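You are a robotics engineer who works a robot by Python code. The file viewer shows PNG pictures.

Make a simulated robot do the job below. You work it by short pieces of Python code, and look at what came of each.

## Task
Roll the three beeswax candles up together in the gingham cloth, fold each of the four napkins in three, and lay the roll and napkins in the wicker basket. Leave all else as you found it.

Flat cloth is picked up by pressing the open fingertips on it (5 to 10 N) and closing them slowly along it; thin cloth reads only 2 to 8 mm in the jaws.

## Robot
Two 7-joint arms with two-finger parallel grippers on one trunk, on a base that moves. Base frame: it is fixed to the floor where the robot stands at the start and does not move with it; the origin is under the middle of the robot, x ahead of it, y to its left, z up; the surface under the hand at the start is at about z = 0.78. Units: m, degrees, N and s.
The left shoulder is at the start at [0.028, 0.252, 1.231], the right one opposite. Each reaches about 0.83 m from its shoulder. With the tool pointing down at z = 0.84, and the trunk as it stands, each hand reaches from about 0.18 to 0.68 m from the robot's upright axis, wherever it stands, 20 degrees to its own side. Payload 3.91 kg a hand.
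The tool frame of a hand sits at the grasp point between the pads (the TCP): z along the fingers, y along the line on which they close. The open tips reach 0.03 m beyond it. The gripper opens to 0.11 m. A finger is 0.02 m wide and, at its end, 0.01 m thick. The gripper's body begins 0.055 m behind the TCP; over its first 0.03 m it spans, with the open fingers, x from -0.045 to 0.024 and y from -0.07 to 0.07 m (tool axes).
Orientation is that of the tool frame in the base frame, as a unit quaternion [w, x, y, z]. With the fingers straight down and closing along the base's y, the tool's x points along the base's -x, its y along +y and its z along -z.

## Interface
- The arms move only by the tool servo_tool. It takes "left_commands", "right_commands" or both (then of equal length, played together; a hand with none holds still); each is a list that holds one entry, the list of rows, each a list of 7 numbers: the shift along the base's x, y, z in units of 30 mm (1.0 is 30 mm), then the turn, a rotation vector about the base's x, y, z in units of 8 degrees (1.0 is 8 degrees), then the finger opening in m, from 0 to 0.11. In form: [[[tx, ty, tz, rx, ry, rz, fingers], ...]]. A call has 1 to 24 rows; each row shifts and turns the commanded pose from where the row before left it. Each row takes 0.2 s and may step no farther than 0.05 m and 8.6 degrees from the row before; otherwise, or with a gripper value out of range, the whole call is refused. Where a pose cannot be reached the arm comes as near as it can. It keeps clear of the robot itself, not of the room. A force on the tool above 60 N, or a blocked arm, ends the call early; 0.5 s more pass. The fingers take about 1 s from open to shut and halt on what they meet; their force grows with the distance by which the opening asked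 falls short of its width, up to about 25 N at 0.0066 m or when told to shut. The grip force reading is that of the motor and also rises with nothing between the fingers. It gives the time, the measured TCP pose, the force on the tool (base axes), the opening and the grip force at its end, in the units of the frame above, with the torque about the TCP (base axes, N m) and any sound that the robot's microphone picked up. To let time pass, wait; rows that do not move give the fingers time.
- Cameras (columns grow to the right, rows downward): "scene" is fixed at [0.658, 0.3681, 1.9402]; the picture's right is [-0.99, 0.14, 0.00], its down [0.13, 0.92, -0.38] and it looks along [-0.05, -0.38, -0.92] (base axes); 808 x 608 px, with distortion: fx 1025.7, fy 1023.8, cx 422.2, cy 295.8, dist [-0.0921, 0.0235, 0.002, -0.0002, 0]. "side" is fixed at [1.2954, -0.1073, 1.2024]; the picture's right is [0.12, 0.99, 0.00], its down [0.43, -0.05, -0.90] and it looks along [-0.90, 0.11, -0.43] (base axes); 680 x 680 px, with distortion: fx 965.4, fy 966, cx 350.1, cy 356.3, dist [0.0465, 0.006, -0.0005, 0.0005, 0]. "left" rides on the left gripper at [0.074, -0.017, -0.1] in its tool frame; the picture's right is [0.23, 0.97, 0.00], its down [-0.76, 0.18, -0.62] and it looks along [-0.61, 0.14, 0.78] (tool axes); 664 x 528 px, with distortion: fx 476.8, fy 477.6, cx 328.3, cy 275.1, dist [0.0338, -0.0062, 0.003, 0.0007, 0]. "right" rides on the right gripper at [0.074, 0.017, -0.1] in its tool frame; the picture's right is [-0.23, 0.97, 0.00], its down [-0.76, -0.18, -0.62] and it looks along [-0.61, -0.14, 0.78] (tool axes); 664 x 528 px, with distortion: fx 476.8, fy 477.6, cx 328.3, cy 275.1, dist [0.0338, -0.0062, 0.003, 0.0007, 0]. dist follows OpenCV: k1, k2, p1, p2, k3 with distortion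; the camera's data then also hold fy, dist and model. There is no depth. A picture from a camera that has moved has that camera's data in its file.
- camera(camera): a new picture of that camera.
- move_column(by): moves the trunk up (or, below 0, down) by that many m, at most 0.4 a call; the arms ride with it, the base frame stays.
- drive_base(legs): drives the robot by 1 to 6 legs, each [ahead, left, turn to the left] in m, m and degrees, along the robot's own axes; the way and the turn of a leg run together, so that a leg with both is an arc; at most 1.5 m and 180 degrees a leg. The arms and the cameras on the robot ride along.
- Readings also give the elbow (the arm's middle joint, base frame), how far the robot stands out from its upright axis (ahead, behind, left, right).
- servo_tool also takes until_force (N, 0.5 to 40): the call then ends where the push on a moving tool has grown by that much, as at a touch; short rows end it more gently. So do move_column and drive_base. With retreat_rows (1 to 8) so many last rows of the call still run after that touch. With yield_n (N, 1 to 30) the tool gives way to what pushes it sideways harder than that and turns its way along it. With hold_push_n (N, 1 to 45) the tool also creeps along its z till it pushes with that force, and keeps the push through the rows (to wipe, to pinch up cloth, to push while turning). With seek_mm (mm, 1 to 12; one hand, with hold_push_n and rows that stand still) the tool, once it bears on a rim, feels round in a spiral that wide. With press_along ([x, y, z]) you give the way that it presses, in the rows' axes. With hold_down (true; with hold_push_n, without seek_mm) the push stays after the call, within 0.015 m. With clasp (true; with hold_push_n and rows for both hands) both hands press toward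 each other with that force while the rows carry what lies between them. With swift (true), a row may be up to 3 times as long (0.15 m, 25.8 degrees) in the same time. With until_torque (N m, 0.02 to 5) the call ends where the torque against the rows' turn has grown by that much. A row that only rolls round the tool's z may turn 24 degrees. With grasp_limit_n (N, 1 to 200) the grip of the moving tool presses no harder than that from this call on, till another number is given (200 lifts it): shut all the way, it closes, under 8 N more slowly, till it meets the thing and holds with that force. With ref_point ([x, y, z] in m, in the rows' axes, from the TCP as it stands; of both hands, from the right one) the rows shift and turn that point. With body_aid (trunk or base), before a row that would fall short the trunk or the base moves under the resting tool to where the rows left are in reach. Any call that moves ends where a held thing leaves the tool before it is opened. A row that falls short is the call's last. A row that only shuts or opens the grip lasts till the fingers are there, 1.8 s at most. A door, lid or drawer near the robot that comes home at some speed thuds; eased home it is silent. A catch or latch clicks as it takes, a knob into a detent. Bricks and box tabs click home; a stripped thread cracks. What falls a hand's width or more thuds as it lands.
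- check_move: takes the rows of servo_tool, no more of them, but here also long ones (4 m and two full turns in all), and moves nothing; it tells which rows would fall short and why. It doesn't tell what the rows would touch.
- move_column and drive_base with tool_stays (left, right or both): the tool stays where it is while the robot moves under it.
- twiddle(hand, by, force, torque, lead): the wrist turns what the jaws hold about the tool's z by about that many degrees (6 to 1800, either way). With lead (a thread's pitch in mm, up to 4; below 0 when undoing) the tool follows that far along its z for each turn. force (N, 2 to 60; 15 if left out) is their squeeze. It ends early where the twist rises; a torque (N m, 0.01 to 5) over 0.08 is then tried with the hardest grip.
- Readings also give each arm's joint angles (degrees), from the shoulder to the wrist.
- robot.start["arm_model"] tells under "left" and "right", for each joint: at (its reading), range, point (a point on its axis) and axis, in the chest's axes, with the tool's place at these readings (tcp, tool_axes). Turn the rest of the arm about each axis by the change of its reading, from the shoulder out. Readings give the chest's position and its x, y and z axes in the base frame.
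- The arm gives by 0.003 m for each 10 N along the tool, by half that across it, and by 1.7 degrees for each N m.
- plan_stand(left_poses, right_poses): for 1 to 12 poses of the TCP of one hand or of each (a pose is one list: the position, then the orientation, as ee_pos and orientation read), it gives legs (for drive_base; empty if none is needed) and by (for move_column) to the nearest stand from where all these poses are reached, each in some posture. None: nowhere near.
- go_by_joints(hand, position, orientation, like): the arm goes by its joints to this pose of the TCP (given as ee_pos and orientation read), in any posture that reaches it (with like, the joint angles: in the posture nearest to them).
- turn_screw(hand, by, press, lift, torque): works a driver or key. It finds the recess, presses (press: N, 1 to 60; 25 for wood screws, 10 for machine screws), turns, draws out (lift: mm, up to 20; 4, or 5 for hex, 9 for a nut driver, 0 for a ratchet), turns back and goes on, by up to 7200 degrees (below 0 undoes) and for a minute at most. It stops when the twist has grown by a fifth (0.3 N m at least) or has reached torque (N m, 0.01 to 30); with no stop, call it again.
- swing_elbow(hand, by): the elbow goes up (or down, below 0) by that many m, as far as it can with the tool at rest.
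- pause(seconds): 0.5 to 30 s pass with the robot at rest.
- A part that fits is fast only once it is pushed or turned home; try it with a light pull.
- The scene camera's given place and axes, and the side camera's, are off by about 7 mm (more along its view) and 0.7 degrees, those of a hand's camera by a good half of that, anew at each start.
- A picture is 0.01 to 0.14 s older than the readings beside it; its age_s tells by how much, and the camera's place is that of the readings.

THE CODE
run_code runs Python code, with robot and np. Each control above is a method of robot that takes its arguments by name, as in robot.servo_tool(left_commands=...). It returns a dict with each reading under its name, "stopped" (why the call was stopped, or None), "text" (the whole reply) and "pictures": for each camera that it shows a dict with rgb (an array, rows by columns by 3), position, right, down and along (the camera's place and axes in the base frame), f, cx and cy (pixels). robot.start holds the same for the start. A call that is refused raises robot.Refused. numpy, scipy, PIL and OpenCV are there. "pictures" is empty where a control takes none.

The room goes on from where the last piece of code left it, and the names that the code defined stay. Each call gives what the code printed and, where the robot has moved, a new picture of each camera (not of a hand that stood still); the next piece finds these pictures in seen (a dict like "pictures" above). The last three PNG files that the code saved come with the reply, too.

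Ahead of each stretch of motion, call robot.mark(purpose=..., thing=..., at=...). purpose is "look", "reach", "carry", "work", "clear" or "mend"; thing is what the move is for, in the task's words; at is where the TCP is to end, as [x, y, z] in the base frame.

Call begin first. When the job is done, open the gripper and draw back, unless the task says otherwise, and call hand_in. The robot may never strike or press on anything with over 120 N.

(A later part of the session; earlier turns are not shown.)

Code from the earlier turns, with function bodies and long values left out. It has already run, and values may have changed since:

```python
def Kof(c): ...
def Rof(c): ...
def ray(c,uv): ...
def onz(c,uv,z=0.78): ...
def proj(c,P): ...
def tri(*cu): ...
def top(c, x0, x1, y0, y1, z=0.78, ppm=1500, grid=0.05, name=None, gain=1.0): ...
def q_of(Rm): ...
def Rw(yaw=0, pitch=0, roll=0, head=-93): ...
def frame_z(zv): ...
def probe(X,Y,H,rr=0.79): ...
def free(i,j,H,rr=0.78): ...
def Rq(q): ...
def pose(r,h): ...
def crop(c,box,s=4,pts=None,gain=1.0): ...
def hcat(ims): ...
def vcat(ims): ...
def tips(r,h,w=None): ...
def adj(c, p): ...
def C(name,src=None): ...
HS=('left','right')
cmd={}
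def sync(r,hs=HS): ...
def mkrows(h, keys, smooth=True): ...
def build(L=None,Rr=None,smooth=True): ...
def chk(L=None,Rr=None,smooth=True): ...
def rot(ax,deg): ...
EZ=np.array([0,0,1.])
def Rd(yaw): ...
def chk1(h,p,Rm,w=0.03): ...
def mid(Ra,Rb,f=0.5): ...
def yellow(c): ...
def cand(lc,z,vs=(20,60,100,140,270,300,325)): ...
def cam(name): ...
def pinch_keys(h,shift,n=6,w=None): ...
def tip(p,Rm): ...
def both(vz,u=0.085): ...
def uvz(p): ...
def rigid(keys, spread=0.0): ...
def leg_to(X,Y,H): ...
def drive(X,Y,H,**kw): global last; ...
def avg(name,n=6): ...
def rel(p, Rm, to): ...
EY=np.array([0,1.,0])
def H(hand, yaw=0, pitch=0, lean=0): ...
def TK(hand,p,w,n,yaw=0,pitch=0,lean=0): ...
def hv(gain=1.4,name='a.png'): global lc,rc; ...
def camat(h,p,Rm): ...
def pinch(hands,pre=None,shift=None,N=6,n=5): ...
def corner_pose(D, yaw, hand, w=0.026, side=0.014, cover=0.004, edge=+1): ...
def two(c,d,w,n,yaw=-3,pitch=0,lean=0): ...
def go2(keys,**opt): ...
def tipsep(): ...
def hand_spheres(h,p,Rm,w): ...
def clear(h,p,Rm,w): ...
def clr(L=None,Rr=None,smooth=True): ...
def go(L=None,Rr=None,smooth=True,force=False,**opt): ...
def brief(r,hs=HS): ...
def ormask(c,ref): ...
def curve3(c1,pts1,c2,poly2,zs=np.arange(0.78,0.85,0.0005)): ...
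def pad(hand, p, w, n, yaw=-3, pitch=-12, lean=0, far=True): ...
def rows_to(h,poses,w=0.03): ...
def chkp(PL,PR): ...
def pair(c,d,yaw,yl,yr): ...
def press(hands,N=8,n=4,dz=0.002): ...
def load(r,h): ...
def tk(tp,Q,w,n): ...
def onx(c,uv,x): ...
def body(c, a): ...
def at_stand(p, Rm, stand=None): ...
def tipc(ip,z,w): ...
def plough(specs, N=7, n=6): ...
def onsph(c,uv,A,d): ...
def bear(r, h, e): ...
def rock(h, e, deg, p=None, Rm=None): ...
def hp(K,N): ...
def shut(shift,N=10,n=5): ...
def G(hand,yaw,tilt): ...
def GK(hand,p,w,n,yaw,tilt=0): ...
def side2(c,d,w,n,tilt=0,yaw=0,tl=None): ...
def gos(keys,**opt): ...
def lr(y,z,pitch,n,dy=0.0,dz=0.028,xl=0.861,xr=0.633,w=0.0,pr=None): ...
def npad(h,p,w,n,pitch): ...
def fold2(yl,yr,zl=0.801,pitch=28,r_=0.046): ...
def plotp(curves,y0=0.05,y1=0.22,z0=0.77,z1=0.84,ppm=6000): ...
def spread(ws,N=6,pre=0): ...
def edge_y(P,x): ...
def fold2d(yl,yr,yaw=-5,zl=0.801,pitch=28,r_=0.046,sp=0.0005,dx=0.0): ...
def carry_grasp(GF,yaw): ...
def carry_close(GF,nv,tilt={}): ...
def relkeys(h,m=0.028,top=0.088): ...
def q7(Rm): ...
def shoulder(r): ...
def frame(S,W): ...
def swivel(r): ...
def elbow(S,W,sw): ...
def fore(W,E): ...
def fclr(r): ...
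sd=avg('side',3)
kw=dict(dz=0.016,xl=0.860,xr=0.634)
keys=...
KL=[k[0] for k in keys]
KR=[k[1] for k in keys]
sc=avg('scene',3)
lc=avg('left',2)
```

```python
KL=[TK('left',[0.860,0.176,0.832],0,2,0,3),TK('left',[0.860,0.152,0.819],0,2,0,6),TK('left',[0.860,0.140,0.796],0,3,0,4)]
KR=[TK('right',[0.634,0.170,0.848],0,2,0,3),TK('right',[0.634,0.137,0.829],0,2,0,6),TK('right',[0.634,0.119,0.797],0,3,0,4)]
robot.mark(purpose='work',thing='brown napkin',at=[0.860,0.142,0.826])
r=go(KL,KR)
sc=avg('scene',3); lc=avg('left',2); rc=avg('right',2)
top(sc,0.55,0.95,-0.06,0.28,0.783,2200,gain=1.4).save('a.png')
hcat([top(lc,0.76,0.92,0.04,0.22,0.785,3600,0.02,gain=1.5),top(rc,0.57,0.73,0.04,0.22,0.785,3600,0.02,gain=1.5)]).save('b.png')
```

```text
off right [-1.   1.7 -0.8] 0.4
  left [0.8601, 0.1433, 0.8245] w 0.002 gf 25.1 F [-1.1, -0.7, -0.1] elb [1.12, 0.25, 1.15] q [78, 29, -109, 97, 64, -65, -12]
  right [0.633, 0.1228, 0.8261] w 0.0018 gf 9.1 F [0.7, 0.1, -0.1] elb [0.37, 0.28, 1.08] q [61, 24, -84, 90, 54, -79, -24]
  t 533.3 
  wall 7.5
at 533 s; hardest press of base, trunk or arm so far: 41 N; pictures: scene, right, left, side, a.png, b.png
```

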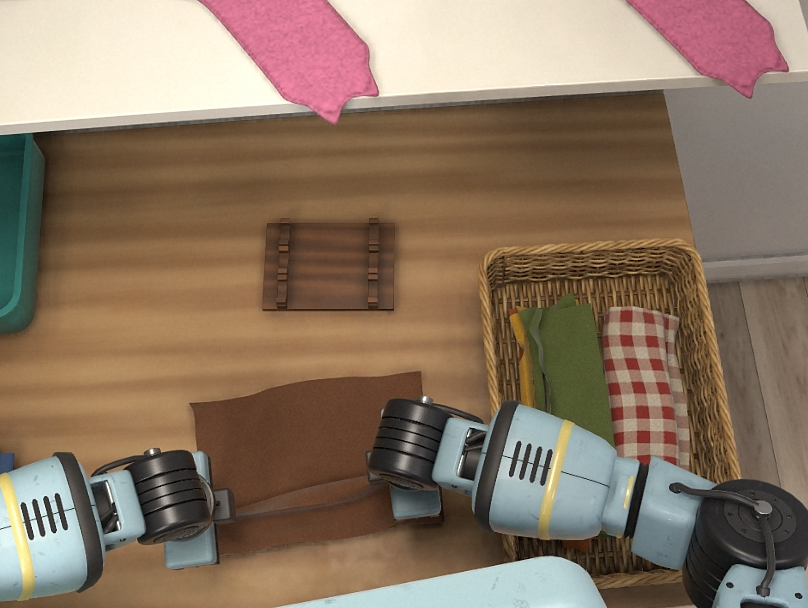

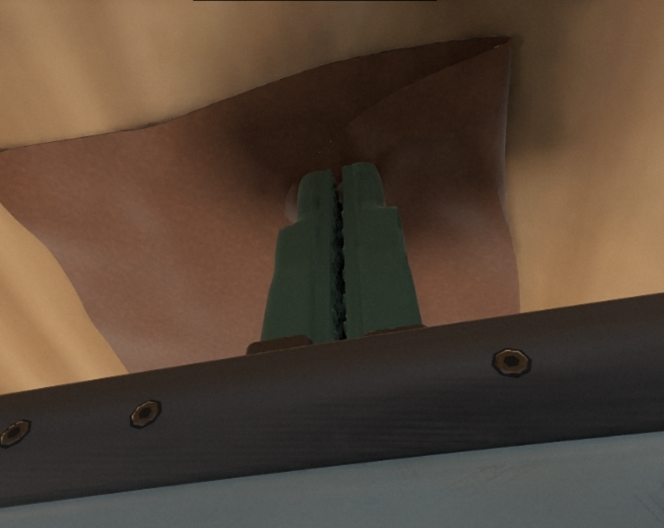

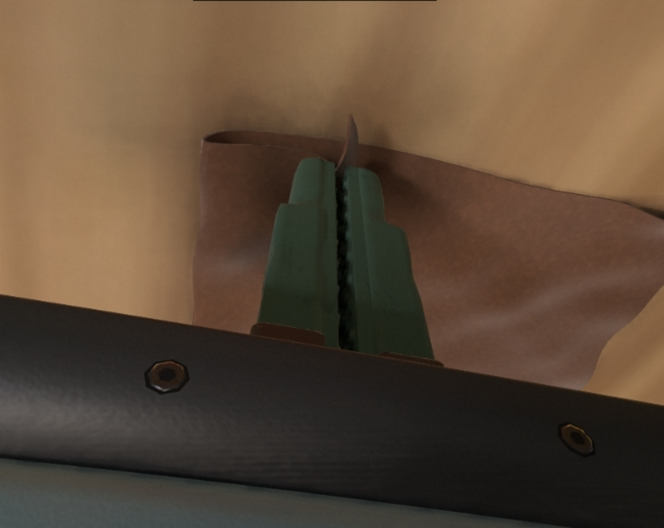

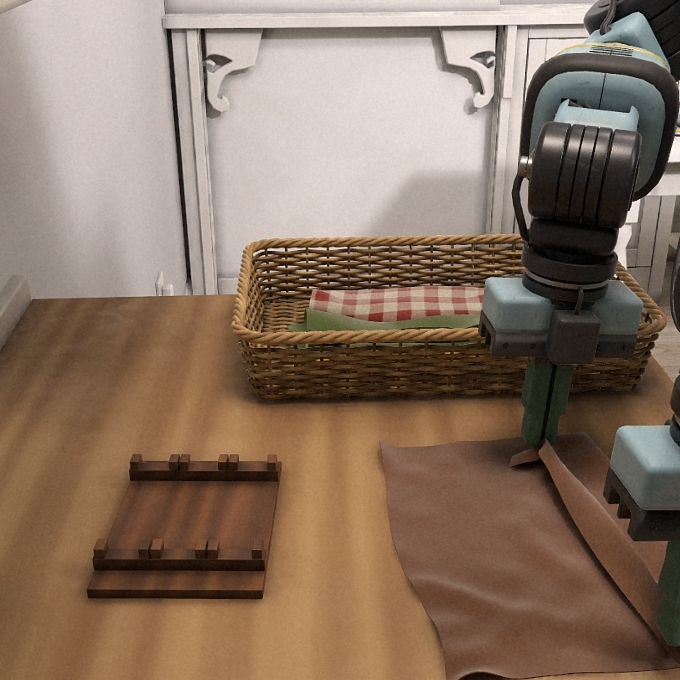

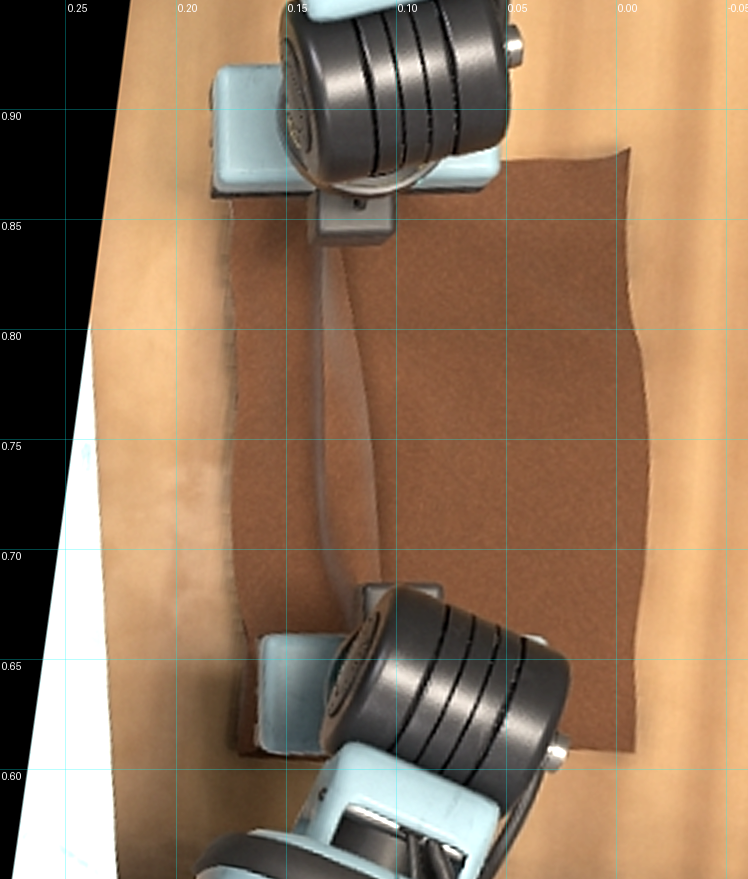

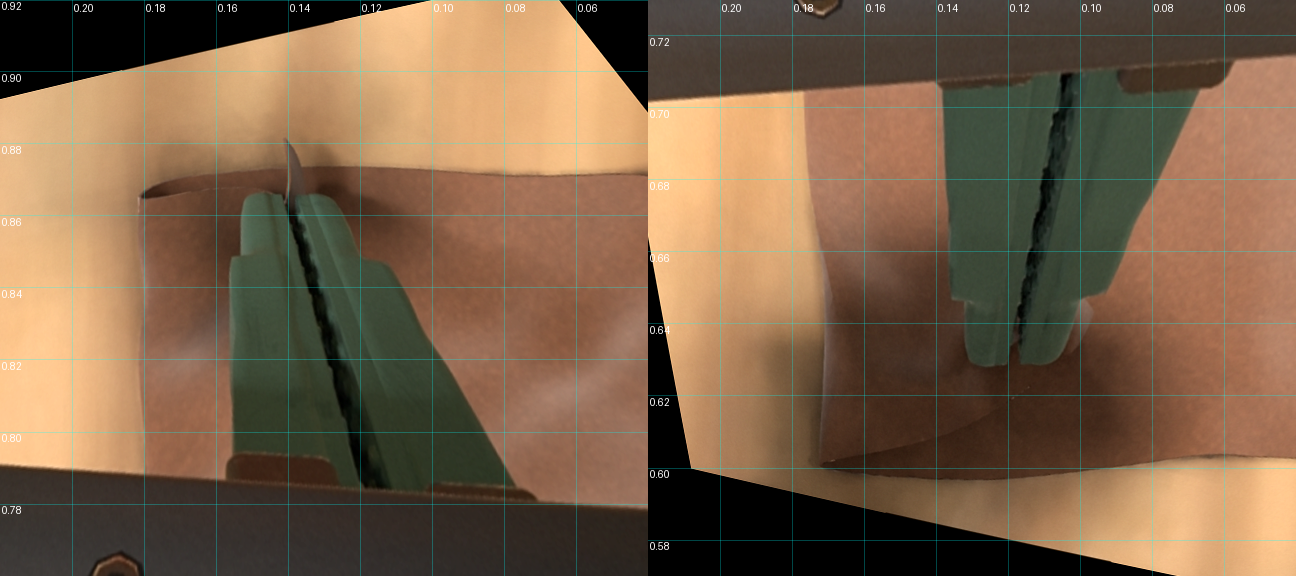

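```python
sd=avg('side',6); rc=avg('right',6); lc=avg('left',6)
hcat([crop(sd,(480,400,620,540),5,None,1.8),crop(rc,(230,60,430,260),3.5,None,2.6)]).save('a.png')
for z in (0.783,0.788,0.793): print(onz(sd,(510,465),z),onz(rc,(287,213),z))
print(tri((sd,(510,465)),(rc,(287,213))))
```

```text
[0.64253736 0.10155863 0.783     ] [0.64390722 0.09692436 0.783     ]
[0.65032065 0.09906866 0.788     ] [0.64096151 0.09851175 0.788     ]
[0.65810394 0.09657869 0.793     ] [0.6380158  0.10009914 0.793     ]
(array([0.64369406, 0.09918812, 0.78434543]), [0.0019, 0.0019])
at 533 s; hardest press of base, trunk or arm so far: 41 N; pictures: a.png
```

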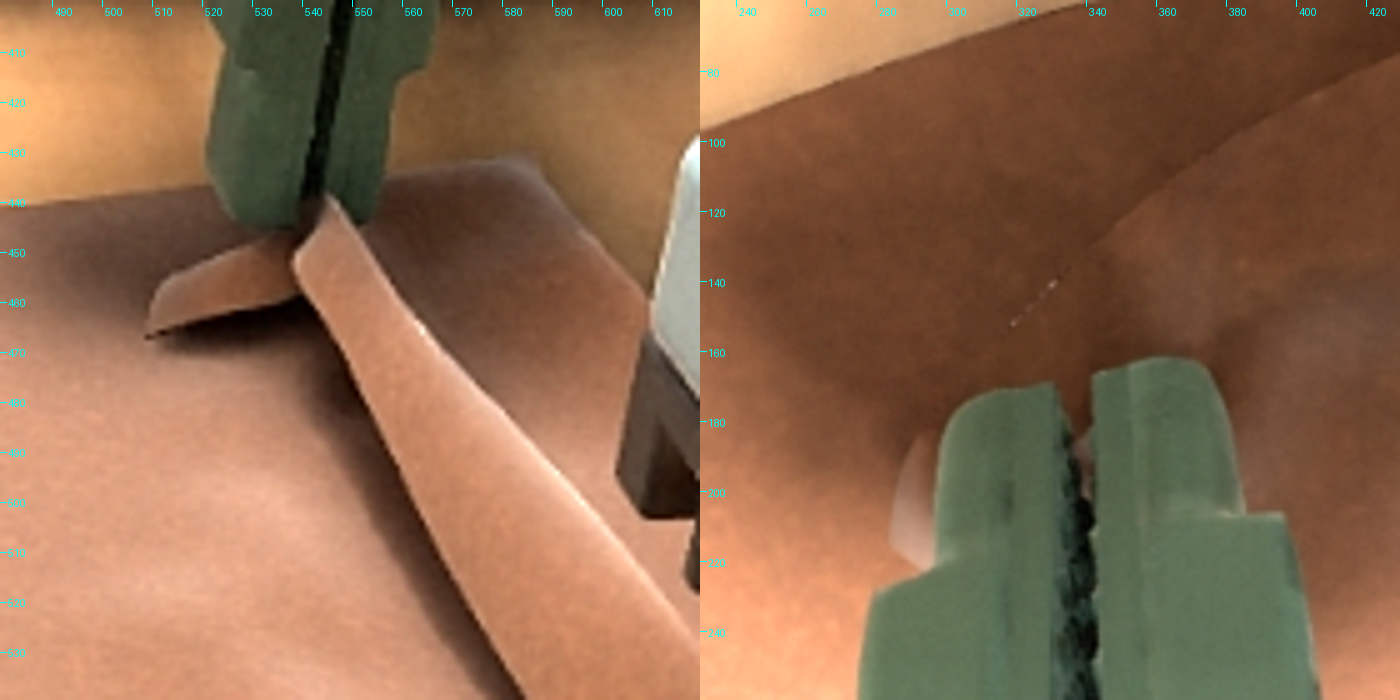

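```python
robot.mark(purpose='work',thing='brown napkin',at=[0.860,0.127,0.812])
r=go([TK('left',[0.861,0.140,0.7855],0,2,0,-1.5)],[TK('right',[0.626,0.120,0.7855],0,2,0,-1.5)])
K={}
for h,w,pt in (('left',0.030,-0.6),('right',0.018,-1.0)):
    p,Rm,_=cmd[h]; t=p+0.03*Rm[:,2]
    K[h]=[(p-0.002*EZ,None,None,1),(None,None,None,2),TK(h,t-0.002*EZ-EY*(w-0.002)/2,w,5,0,pt),(None,None,None,1)]
r=hp(K,6)
hv(2.0)
```

```text
left [0.8593, 0.1399, 0.8149] w 0.002 gf 25.0 F [-4.0, -1.1, 0.3] elb [1.11, 0.25, 1.15] q [77, 28, -108, 91, 72, -65, -20]
  right [0.626, 0.121, 0.8156] w 0.0018 gf 8.6 F [3.6, 0.3, 0.5] elb [0.37, 0.28, 1.08] q [61, 23, -83, 84, 59, -80, -29]
  t 534.2 
  wall 3.6
  left [0.8603, 0.1277, 0.8114] w 0.0294 gf 0.1 F [-1.3, 0.1, 5.0] elb [1.1, 0.25, 1.14] q [77, 27, -107, 88, 72, -64, -21]
  right [0.6259, 0.1133, 0.8104] w 0.0174 gf 0.0 F [1.3, 1.9, 5.6] elb [0.38, 0.28, 1.08] q [61, 22, -83, 82, 59, -79, -30]
  t 536.4 
  wall 8.0
at 536 s; hardest press of base, trunk or arm so far: 41 N; pictures: scene, right, left, side, a.png
```

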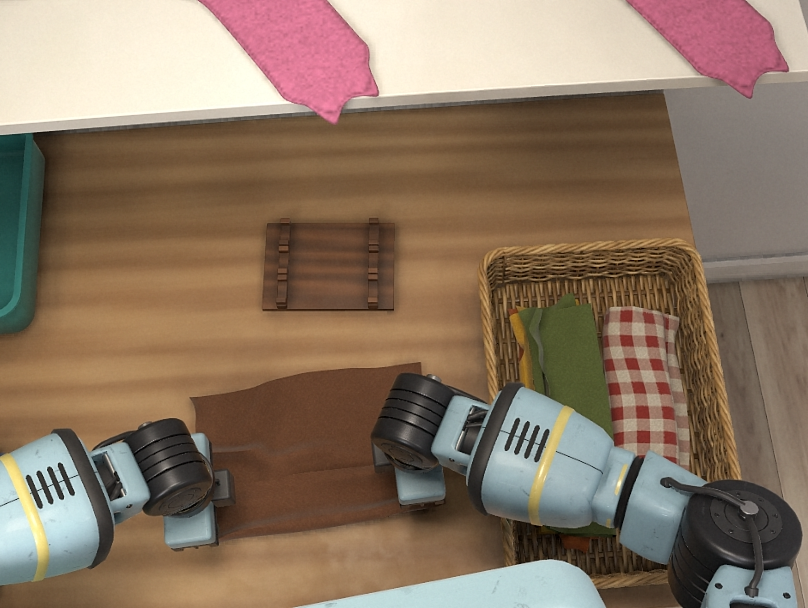

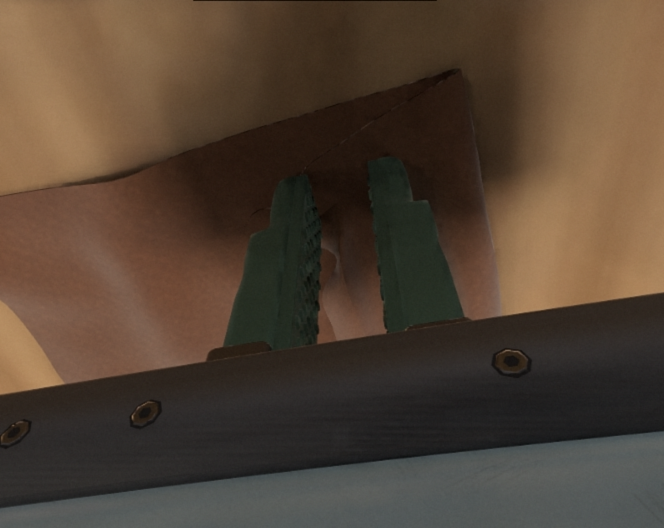

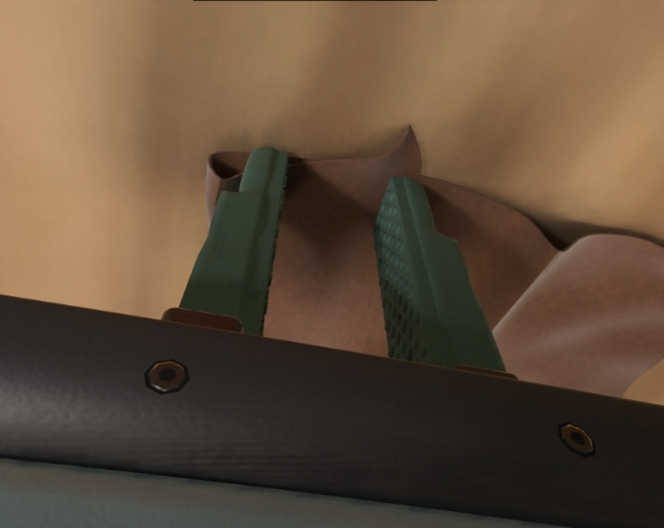

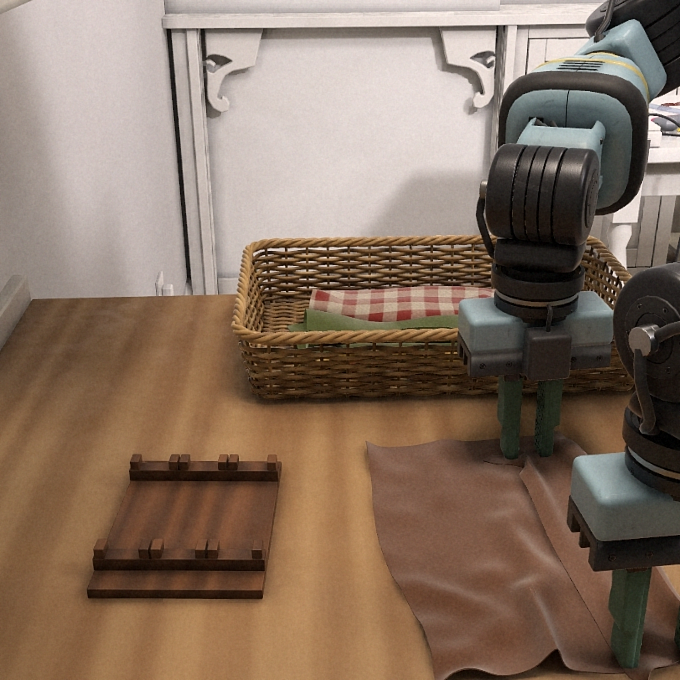

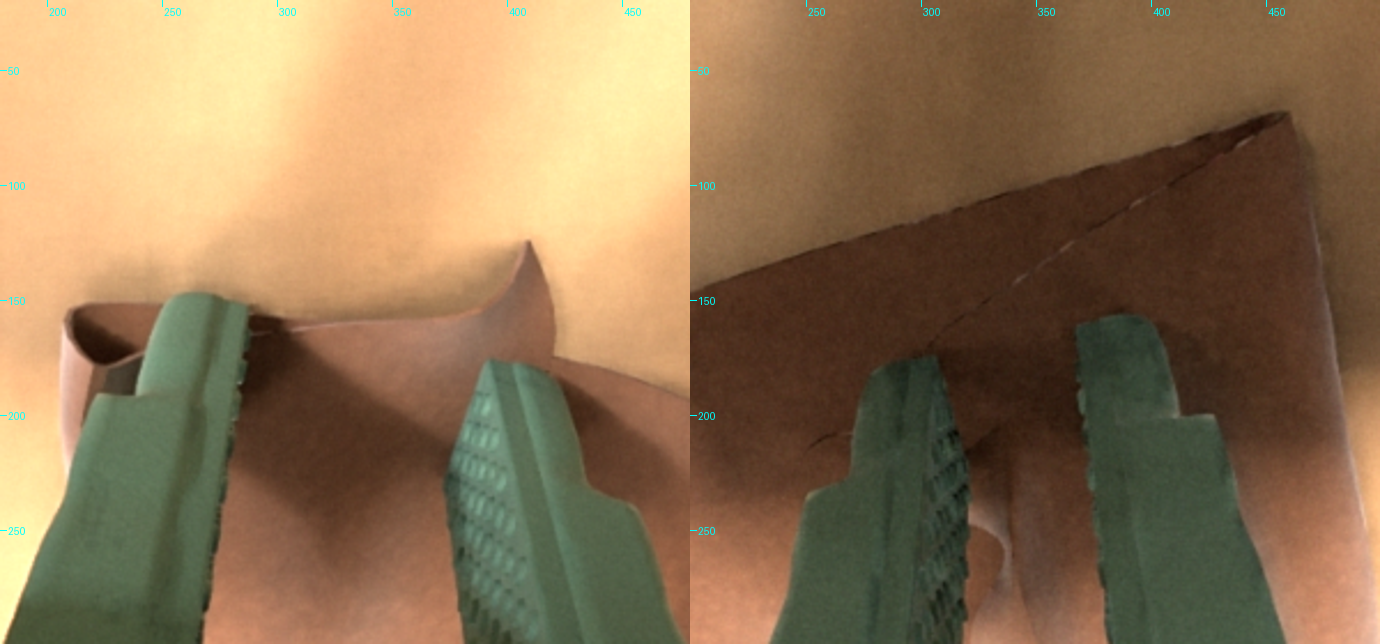

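```python
robot.mark(purpose='reach',thing='brown napkin',at=[0.850,0.015,0.846])
KL=[(cmd['left'][0]+0.016*EZ,None,0.030,2),TK('left',[0.855,0.085,0.822],0.034,2,0,0),TK('left',[0.850,0.014,0.815],0.034,3,0,0)]
KR=[(cmd['right'][0]+0.016*EZ,None,0.018,2),TK('right',[0.629,0.075,0.822],0.028,2,0,0),TK('right',[0.634,0.008,0.815],0.034,3,0,0)]
r=go(KL,KR)
sc=avg('scene',3); lc=avg('left',3); rc=avg('right',3)
top(sc,0.55,0.95,-0.06,0.28,0.783,2200,gain=1.5).save('a.png')
hcat([top(lc,0.76,0.90,-0.05,0.19,0.784,3000,0.02,gain=1.5),top(rc,0.58,0.72,-0.05,0.19,0.784,3000,0.02,gain=1.7)]).save('b.png')
```

```text
left [0.8505, 0.0136, 0.8446] w 0.0328 gf 0.0 F [-0.8, -0.9, -0.1] elb [1.04, 0.22, 1.16] q [80, 15, -102, 60, 83, -68, -41]
  right [0.6338, 0.0076, 0.8441] w 0.0349 gf 0.2 F [0.4, 0.2, -0.1] elb [0.45, 0.24, 1.11] q [69, 10, -79, 54, 64, -79, -47]
  t 538.5 
  wall 3.4
at 538 s; hardest press of base, trunk or arm so far: 41 N; pictures: scene, right, left, side, a.png, b.png
```

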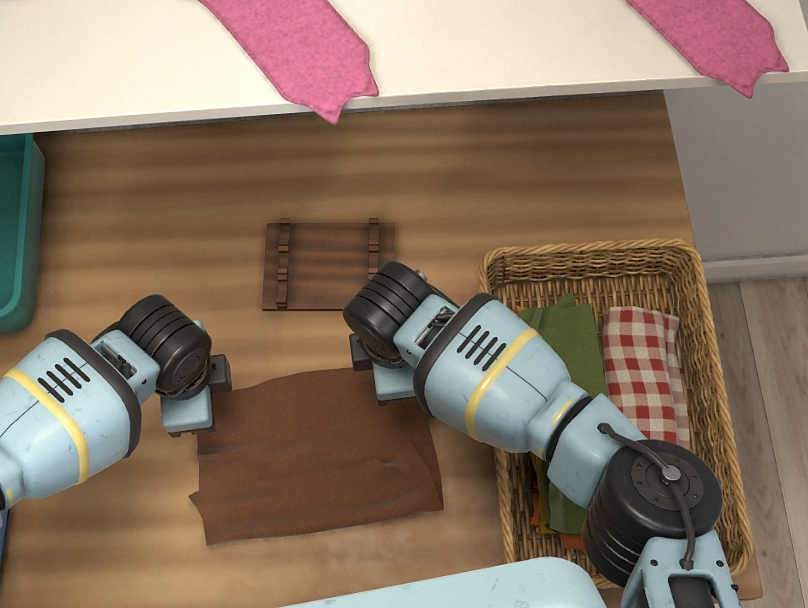

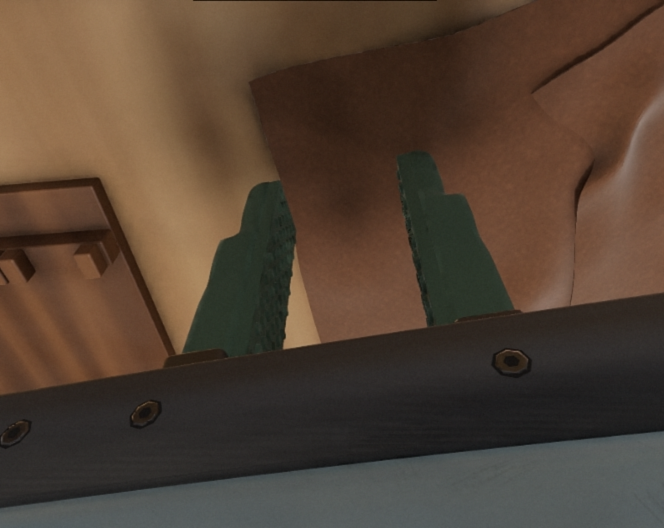

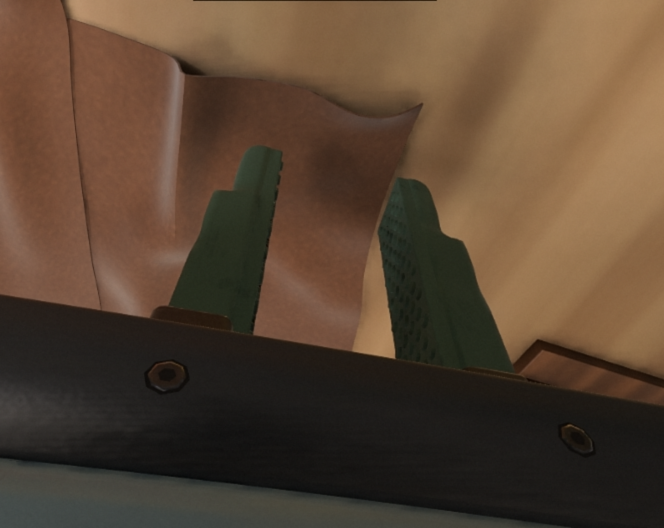

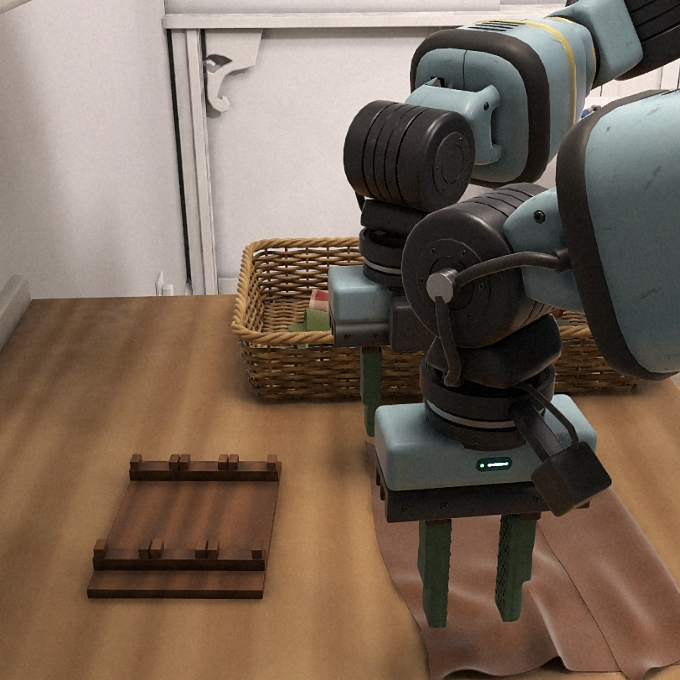

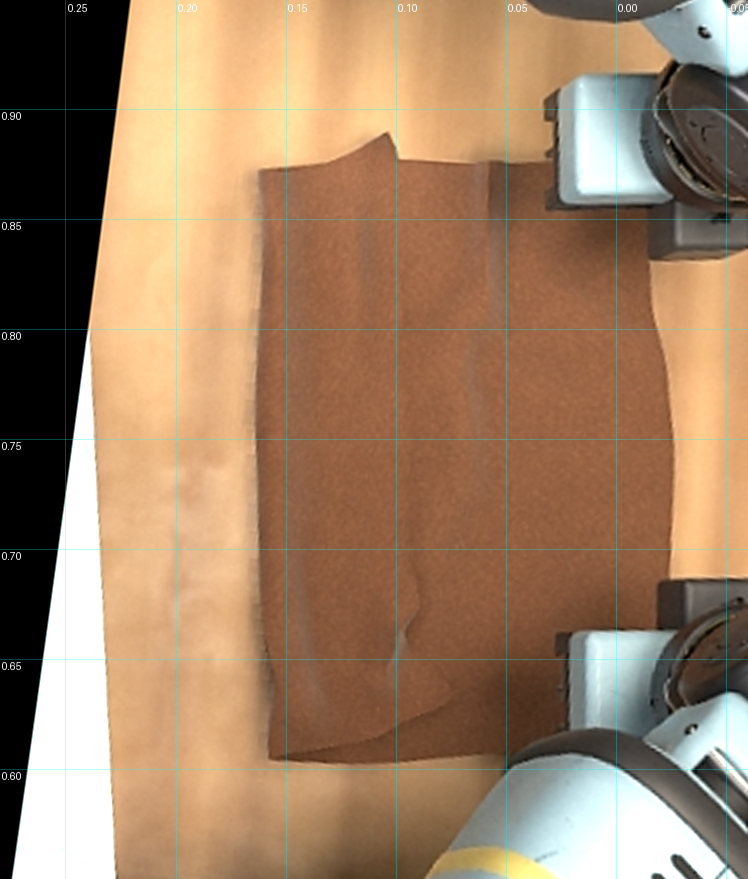

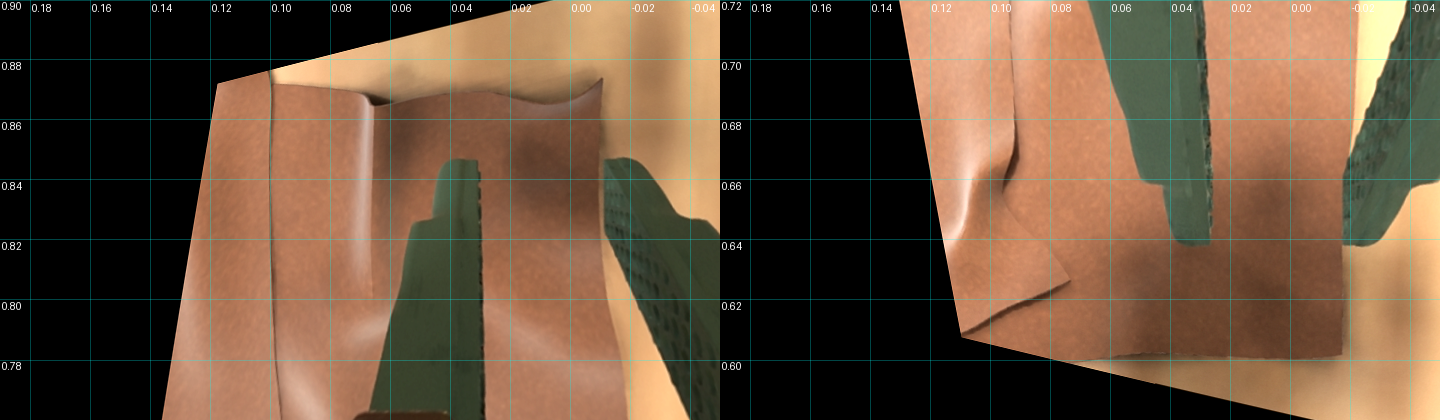

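```python
robot.mark(purpose='reach',thing='brown napkin',at=[0.846,0.021,0.812])
r=go([TK('left',[0.846,0.0112,0.784],0.034,3,0)],[TK('right',[0.627,0.0052,0.784],0.034,3,0)])
r=pinch(HS,None,{'left':EY*0.010,'right':EY*0.010},N=8)
hv(1.8)
```

```text
left [0.847, 0.0108, 0.814] w 0.0328 gf 0.1 F [-0.7, -1.0, 0.2] elb [1.02, 0.23, 1.14] q [76, 12, -102, 53, 82, -65, -44]
  right [0.6265, 0.0052, 0.8132] w 0.0339 gf 0.1 F [0.7, 0.4, 0.0] elb [0.46, 0.25, 1.1] q [67, 8, -79, 47, 63, -75, -50]
  t 539.9 
  wall 1.9
  left [0.846, 0.0195, 0.8104] w 0.0016 gf 24.9 F [-0.9, -3.2, 8.5] elb [1.03, 0.23, 1.13] q [76, 13, -102, 56, 81, -65, -42]
  right [0.6274, 0.0142, 0.8096] w 0.002 gf 24.2 F [0.9, -2.2, 8.5] elb [0.45, 0.25, 1.09] q [66, 9, -79, 50, 62, -75, -48]
  t 542.4 
  wall 7.7
at 542 s; hardest press of base, trunk or arm so far: 41 N; pictures: scene, right, left, side, a.png
```

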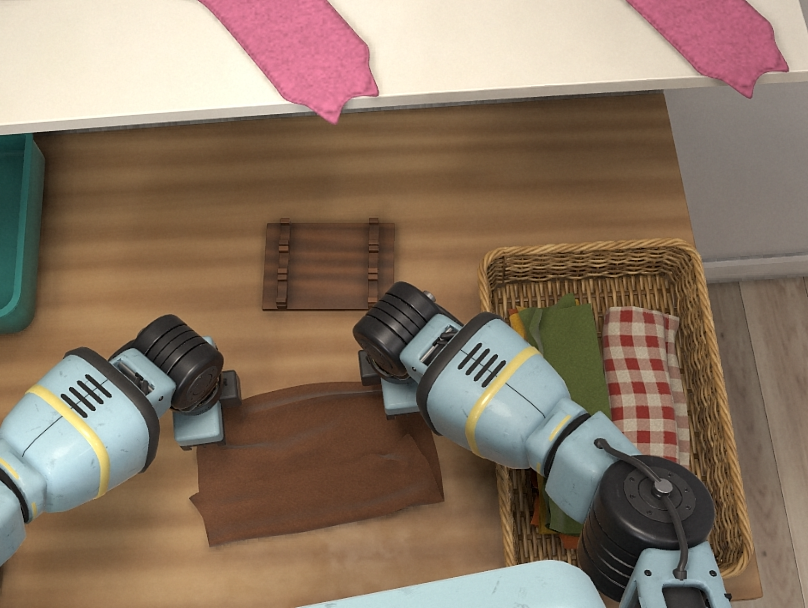

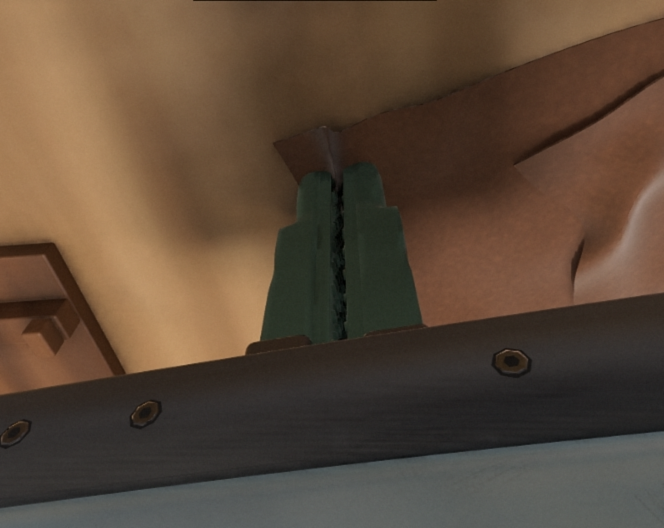

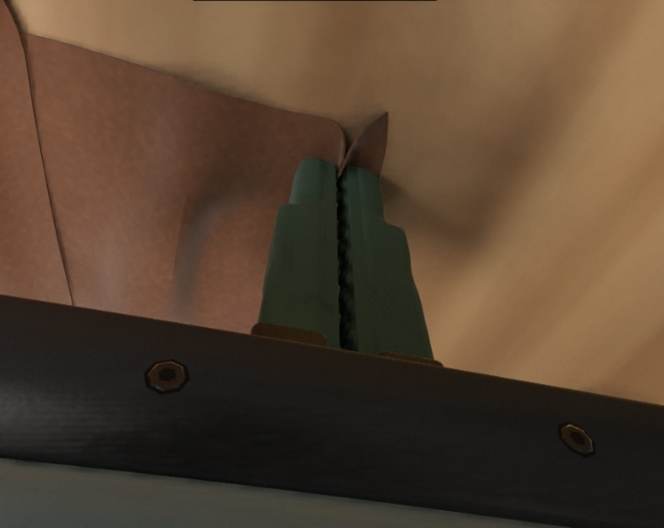

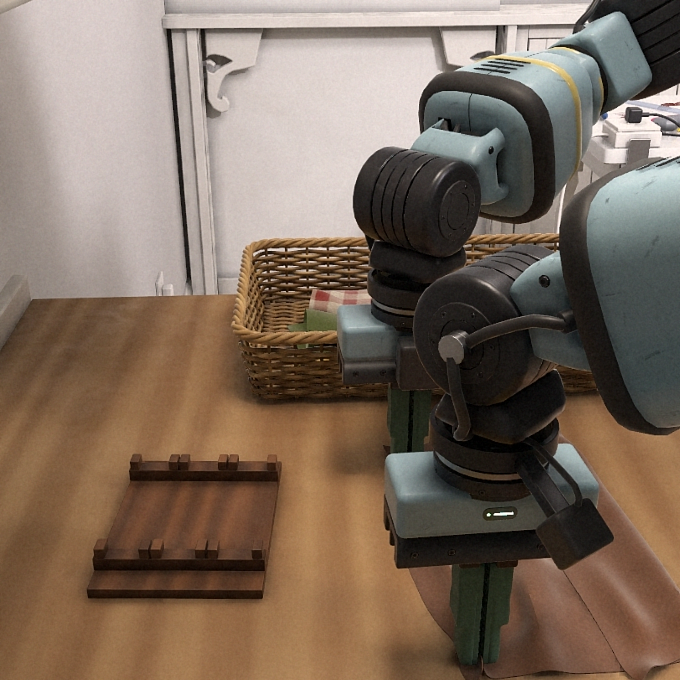

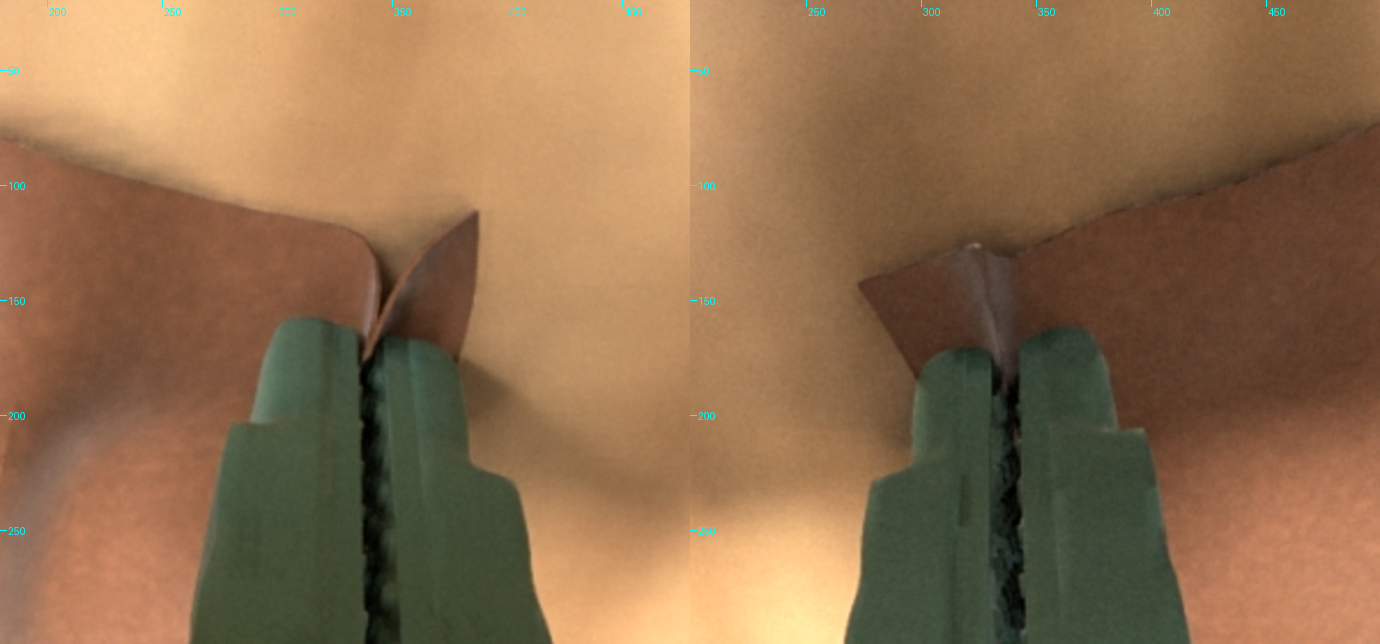

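```python
sc=avg('scene',3)
print(onz(sc,[(210,546),(330,529),(443,501)],0.785))
KL,KR=fold2d(0.123,0.126,0,0.801,28,0.049,0.0015,0.0)
print(clr(KL,KR))
robot.mark(purpose='work',thing='brown napkin',at=[0.848,0.137,0.828])
r=go(KL,KR)
sc=avg('scene',3); lc=avg('left',3); rc=avg('right',3)
top(sc,0.55,0.95,-0.06,0.28,0.785,2200,gain=1.5).save('a.png')
hcat([top(lc,0.76,0.90,0.03,0.21,0.787,3600,0.02,gain=1.6),top(rc,0.58,0.72,0.03,0.21,0.787,3600,0.02,gain=1.9)]).save('b.png')
```

```text
[[0.86841386 0.1639477  0.785     ]
 [0.73347652 0.16292196 0.785     ]
 [0.60376425 0.1490357  0.785     ]]
{'left': [0.253, 0.164, 0.07], 'right': [0.025, 0.151, 0.07]}
  left [0.8482, 0.1379, 0.8263] w 0.0016 gf 25.1 F [-0.5, -0.9, -0.6] elb [1.12, 0.26, 1.13] q [75, 30, -112, 107, 30, -68, 10]
  right [0.6251, 0.1409, 0.8267] w 0.002 gf 25.2 F [1.3, 0.1, 0.4] elb [0.34, 0.31, 1.06] q [56, 30, -89, 106, 22, -77, -7]
  t 545.0 
  wall 8.9
at 545 s; hardest press of base, trunk or arm so far: 41 N; pictures: scene, right, left, side, a.png, b.png
```

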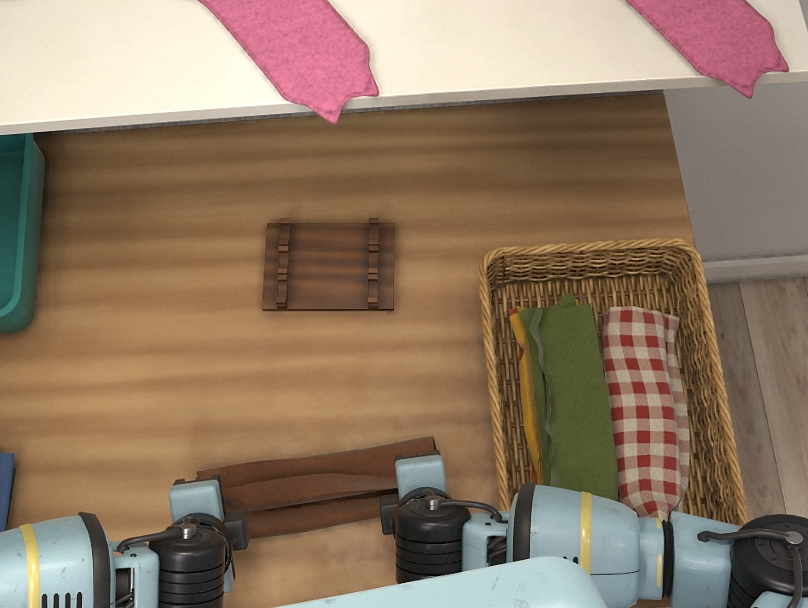

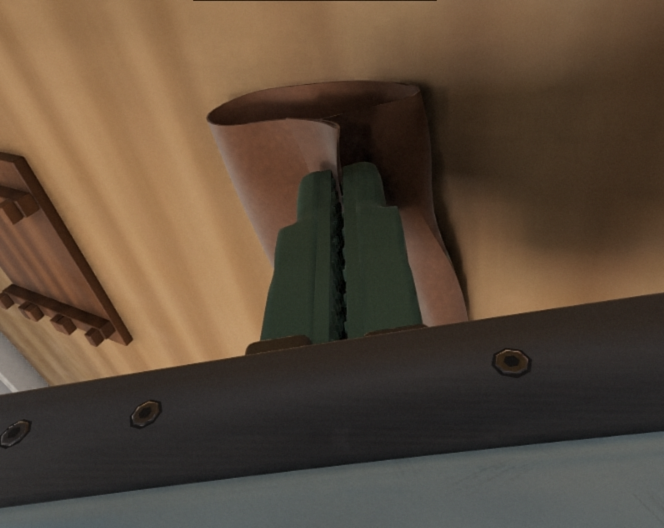

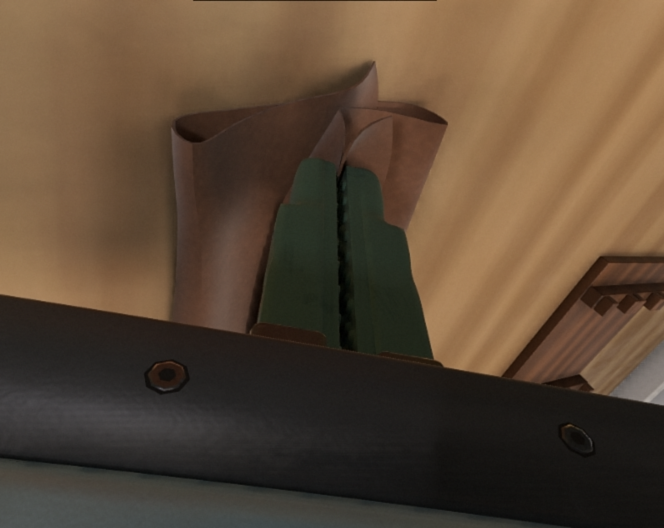

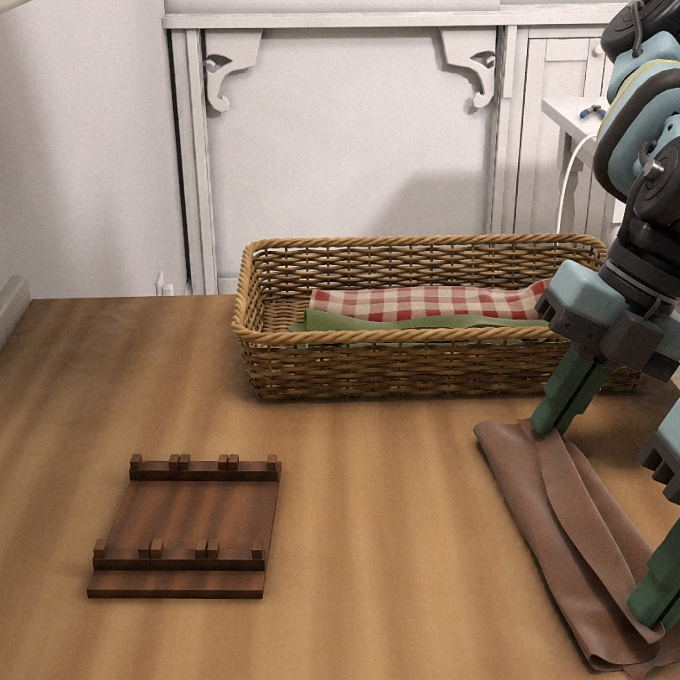

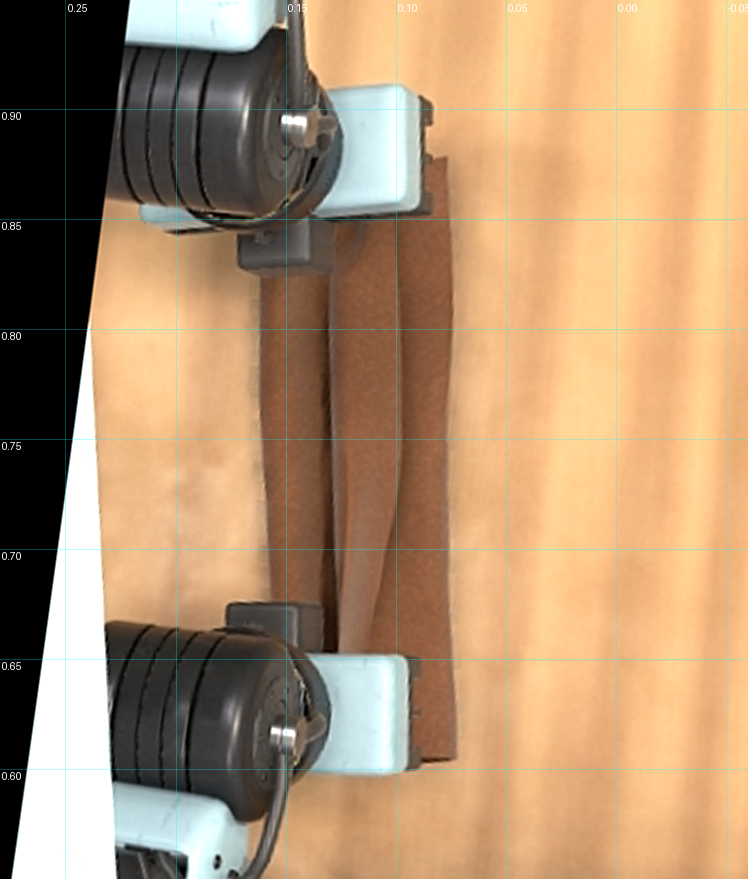

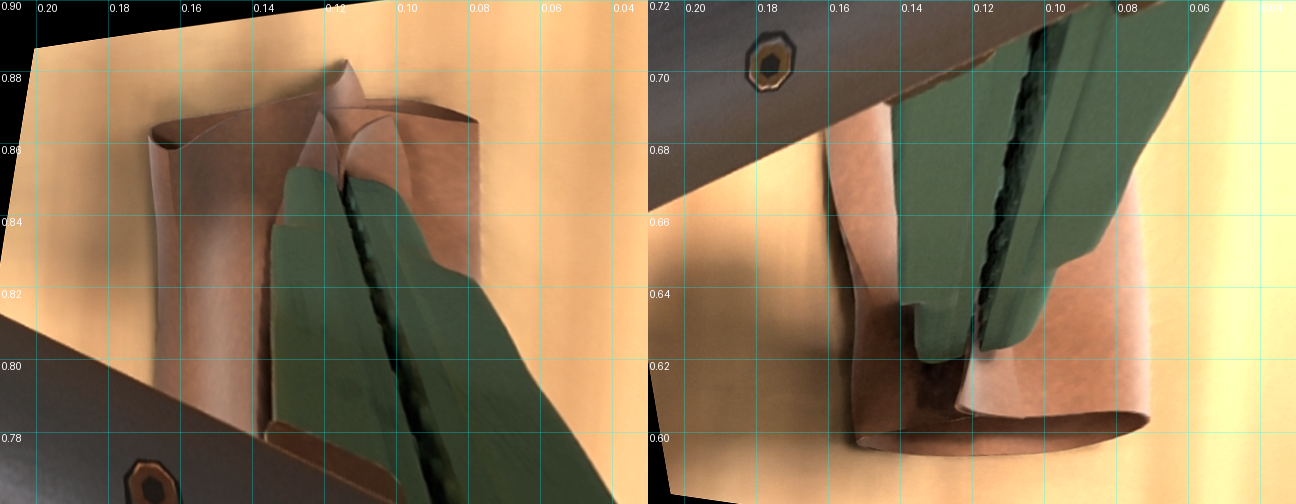

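```python
t,_=tipsep(); print(t)
K={}
for h,tt,x,y in (('left',t[0],0.818,0.085),('right',t[1],0.655,0.083)):
    K[h]=[TK(h,tt+np.array([0,0.002,0.002]),0.013,2,0,24),TK(h,tt+np.array([(x-tt[0])*0.1,0.004,0.020]),0.013,2,0,14),
          TK(h,[tt[0]+(x-tt[0])*0.6,0.108,0.828],0.013,2,0,5),pad(h,[x,y,0.812],0.013,2,0,-0.8)]
robot.mark(purpose='reach',thing='brown napkin hem',at=[0.818,0.091,0.842])
r=go(K['left'],K['right'])
sc=avg('scene',3); lc=avg('left',3); rc=avg('right',3); sd=avg('side',3)
top(sc,0.55,0.95,-0.06,0.28,0.787,2200,gain=1.5).save('a.png')
hcat([top(lc,0.74,0.90,0.03,0.21,0.789,3600,0.02,gain=1.6),top(rc,0.58,0.74,0.03,0.21,0.789,3600,0.02,gain=1.9)]).save('b.png')
```

```text
[array([0.84824406, 0.12409129, 0.79966698]), array([0.62507159, 0.12709137, 0.80006692])]
  left [0.8185, 0.0927, 0.8412] w 0.0131 gf 0.0 F [-0.8, -0.9, 0.3] elb [1.06, 0.23, 1.16] q [80, 19, -105, 80, 78, -68, -25]
  right [0.6544, 0.0904, 0.8409] w 0.0126 gf 0.1 F [0.7, 0.3, -0.2] elb [0.41, 0.27, 1.08] q [64, 17, -80, 77, 60, -83, -31]
  t 547.2 
  wall 5.1
at 547 s; hardest press of base, trunk or arm so far: 41 N; pictures: scene, right, left, side, a.png, b.png
```

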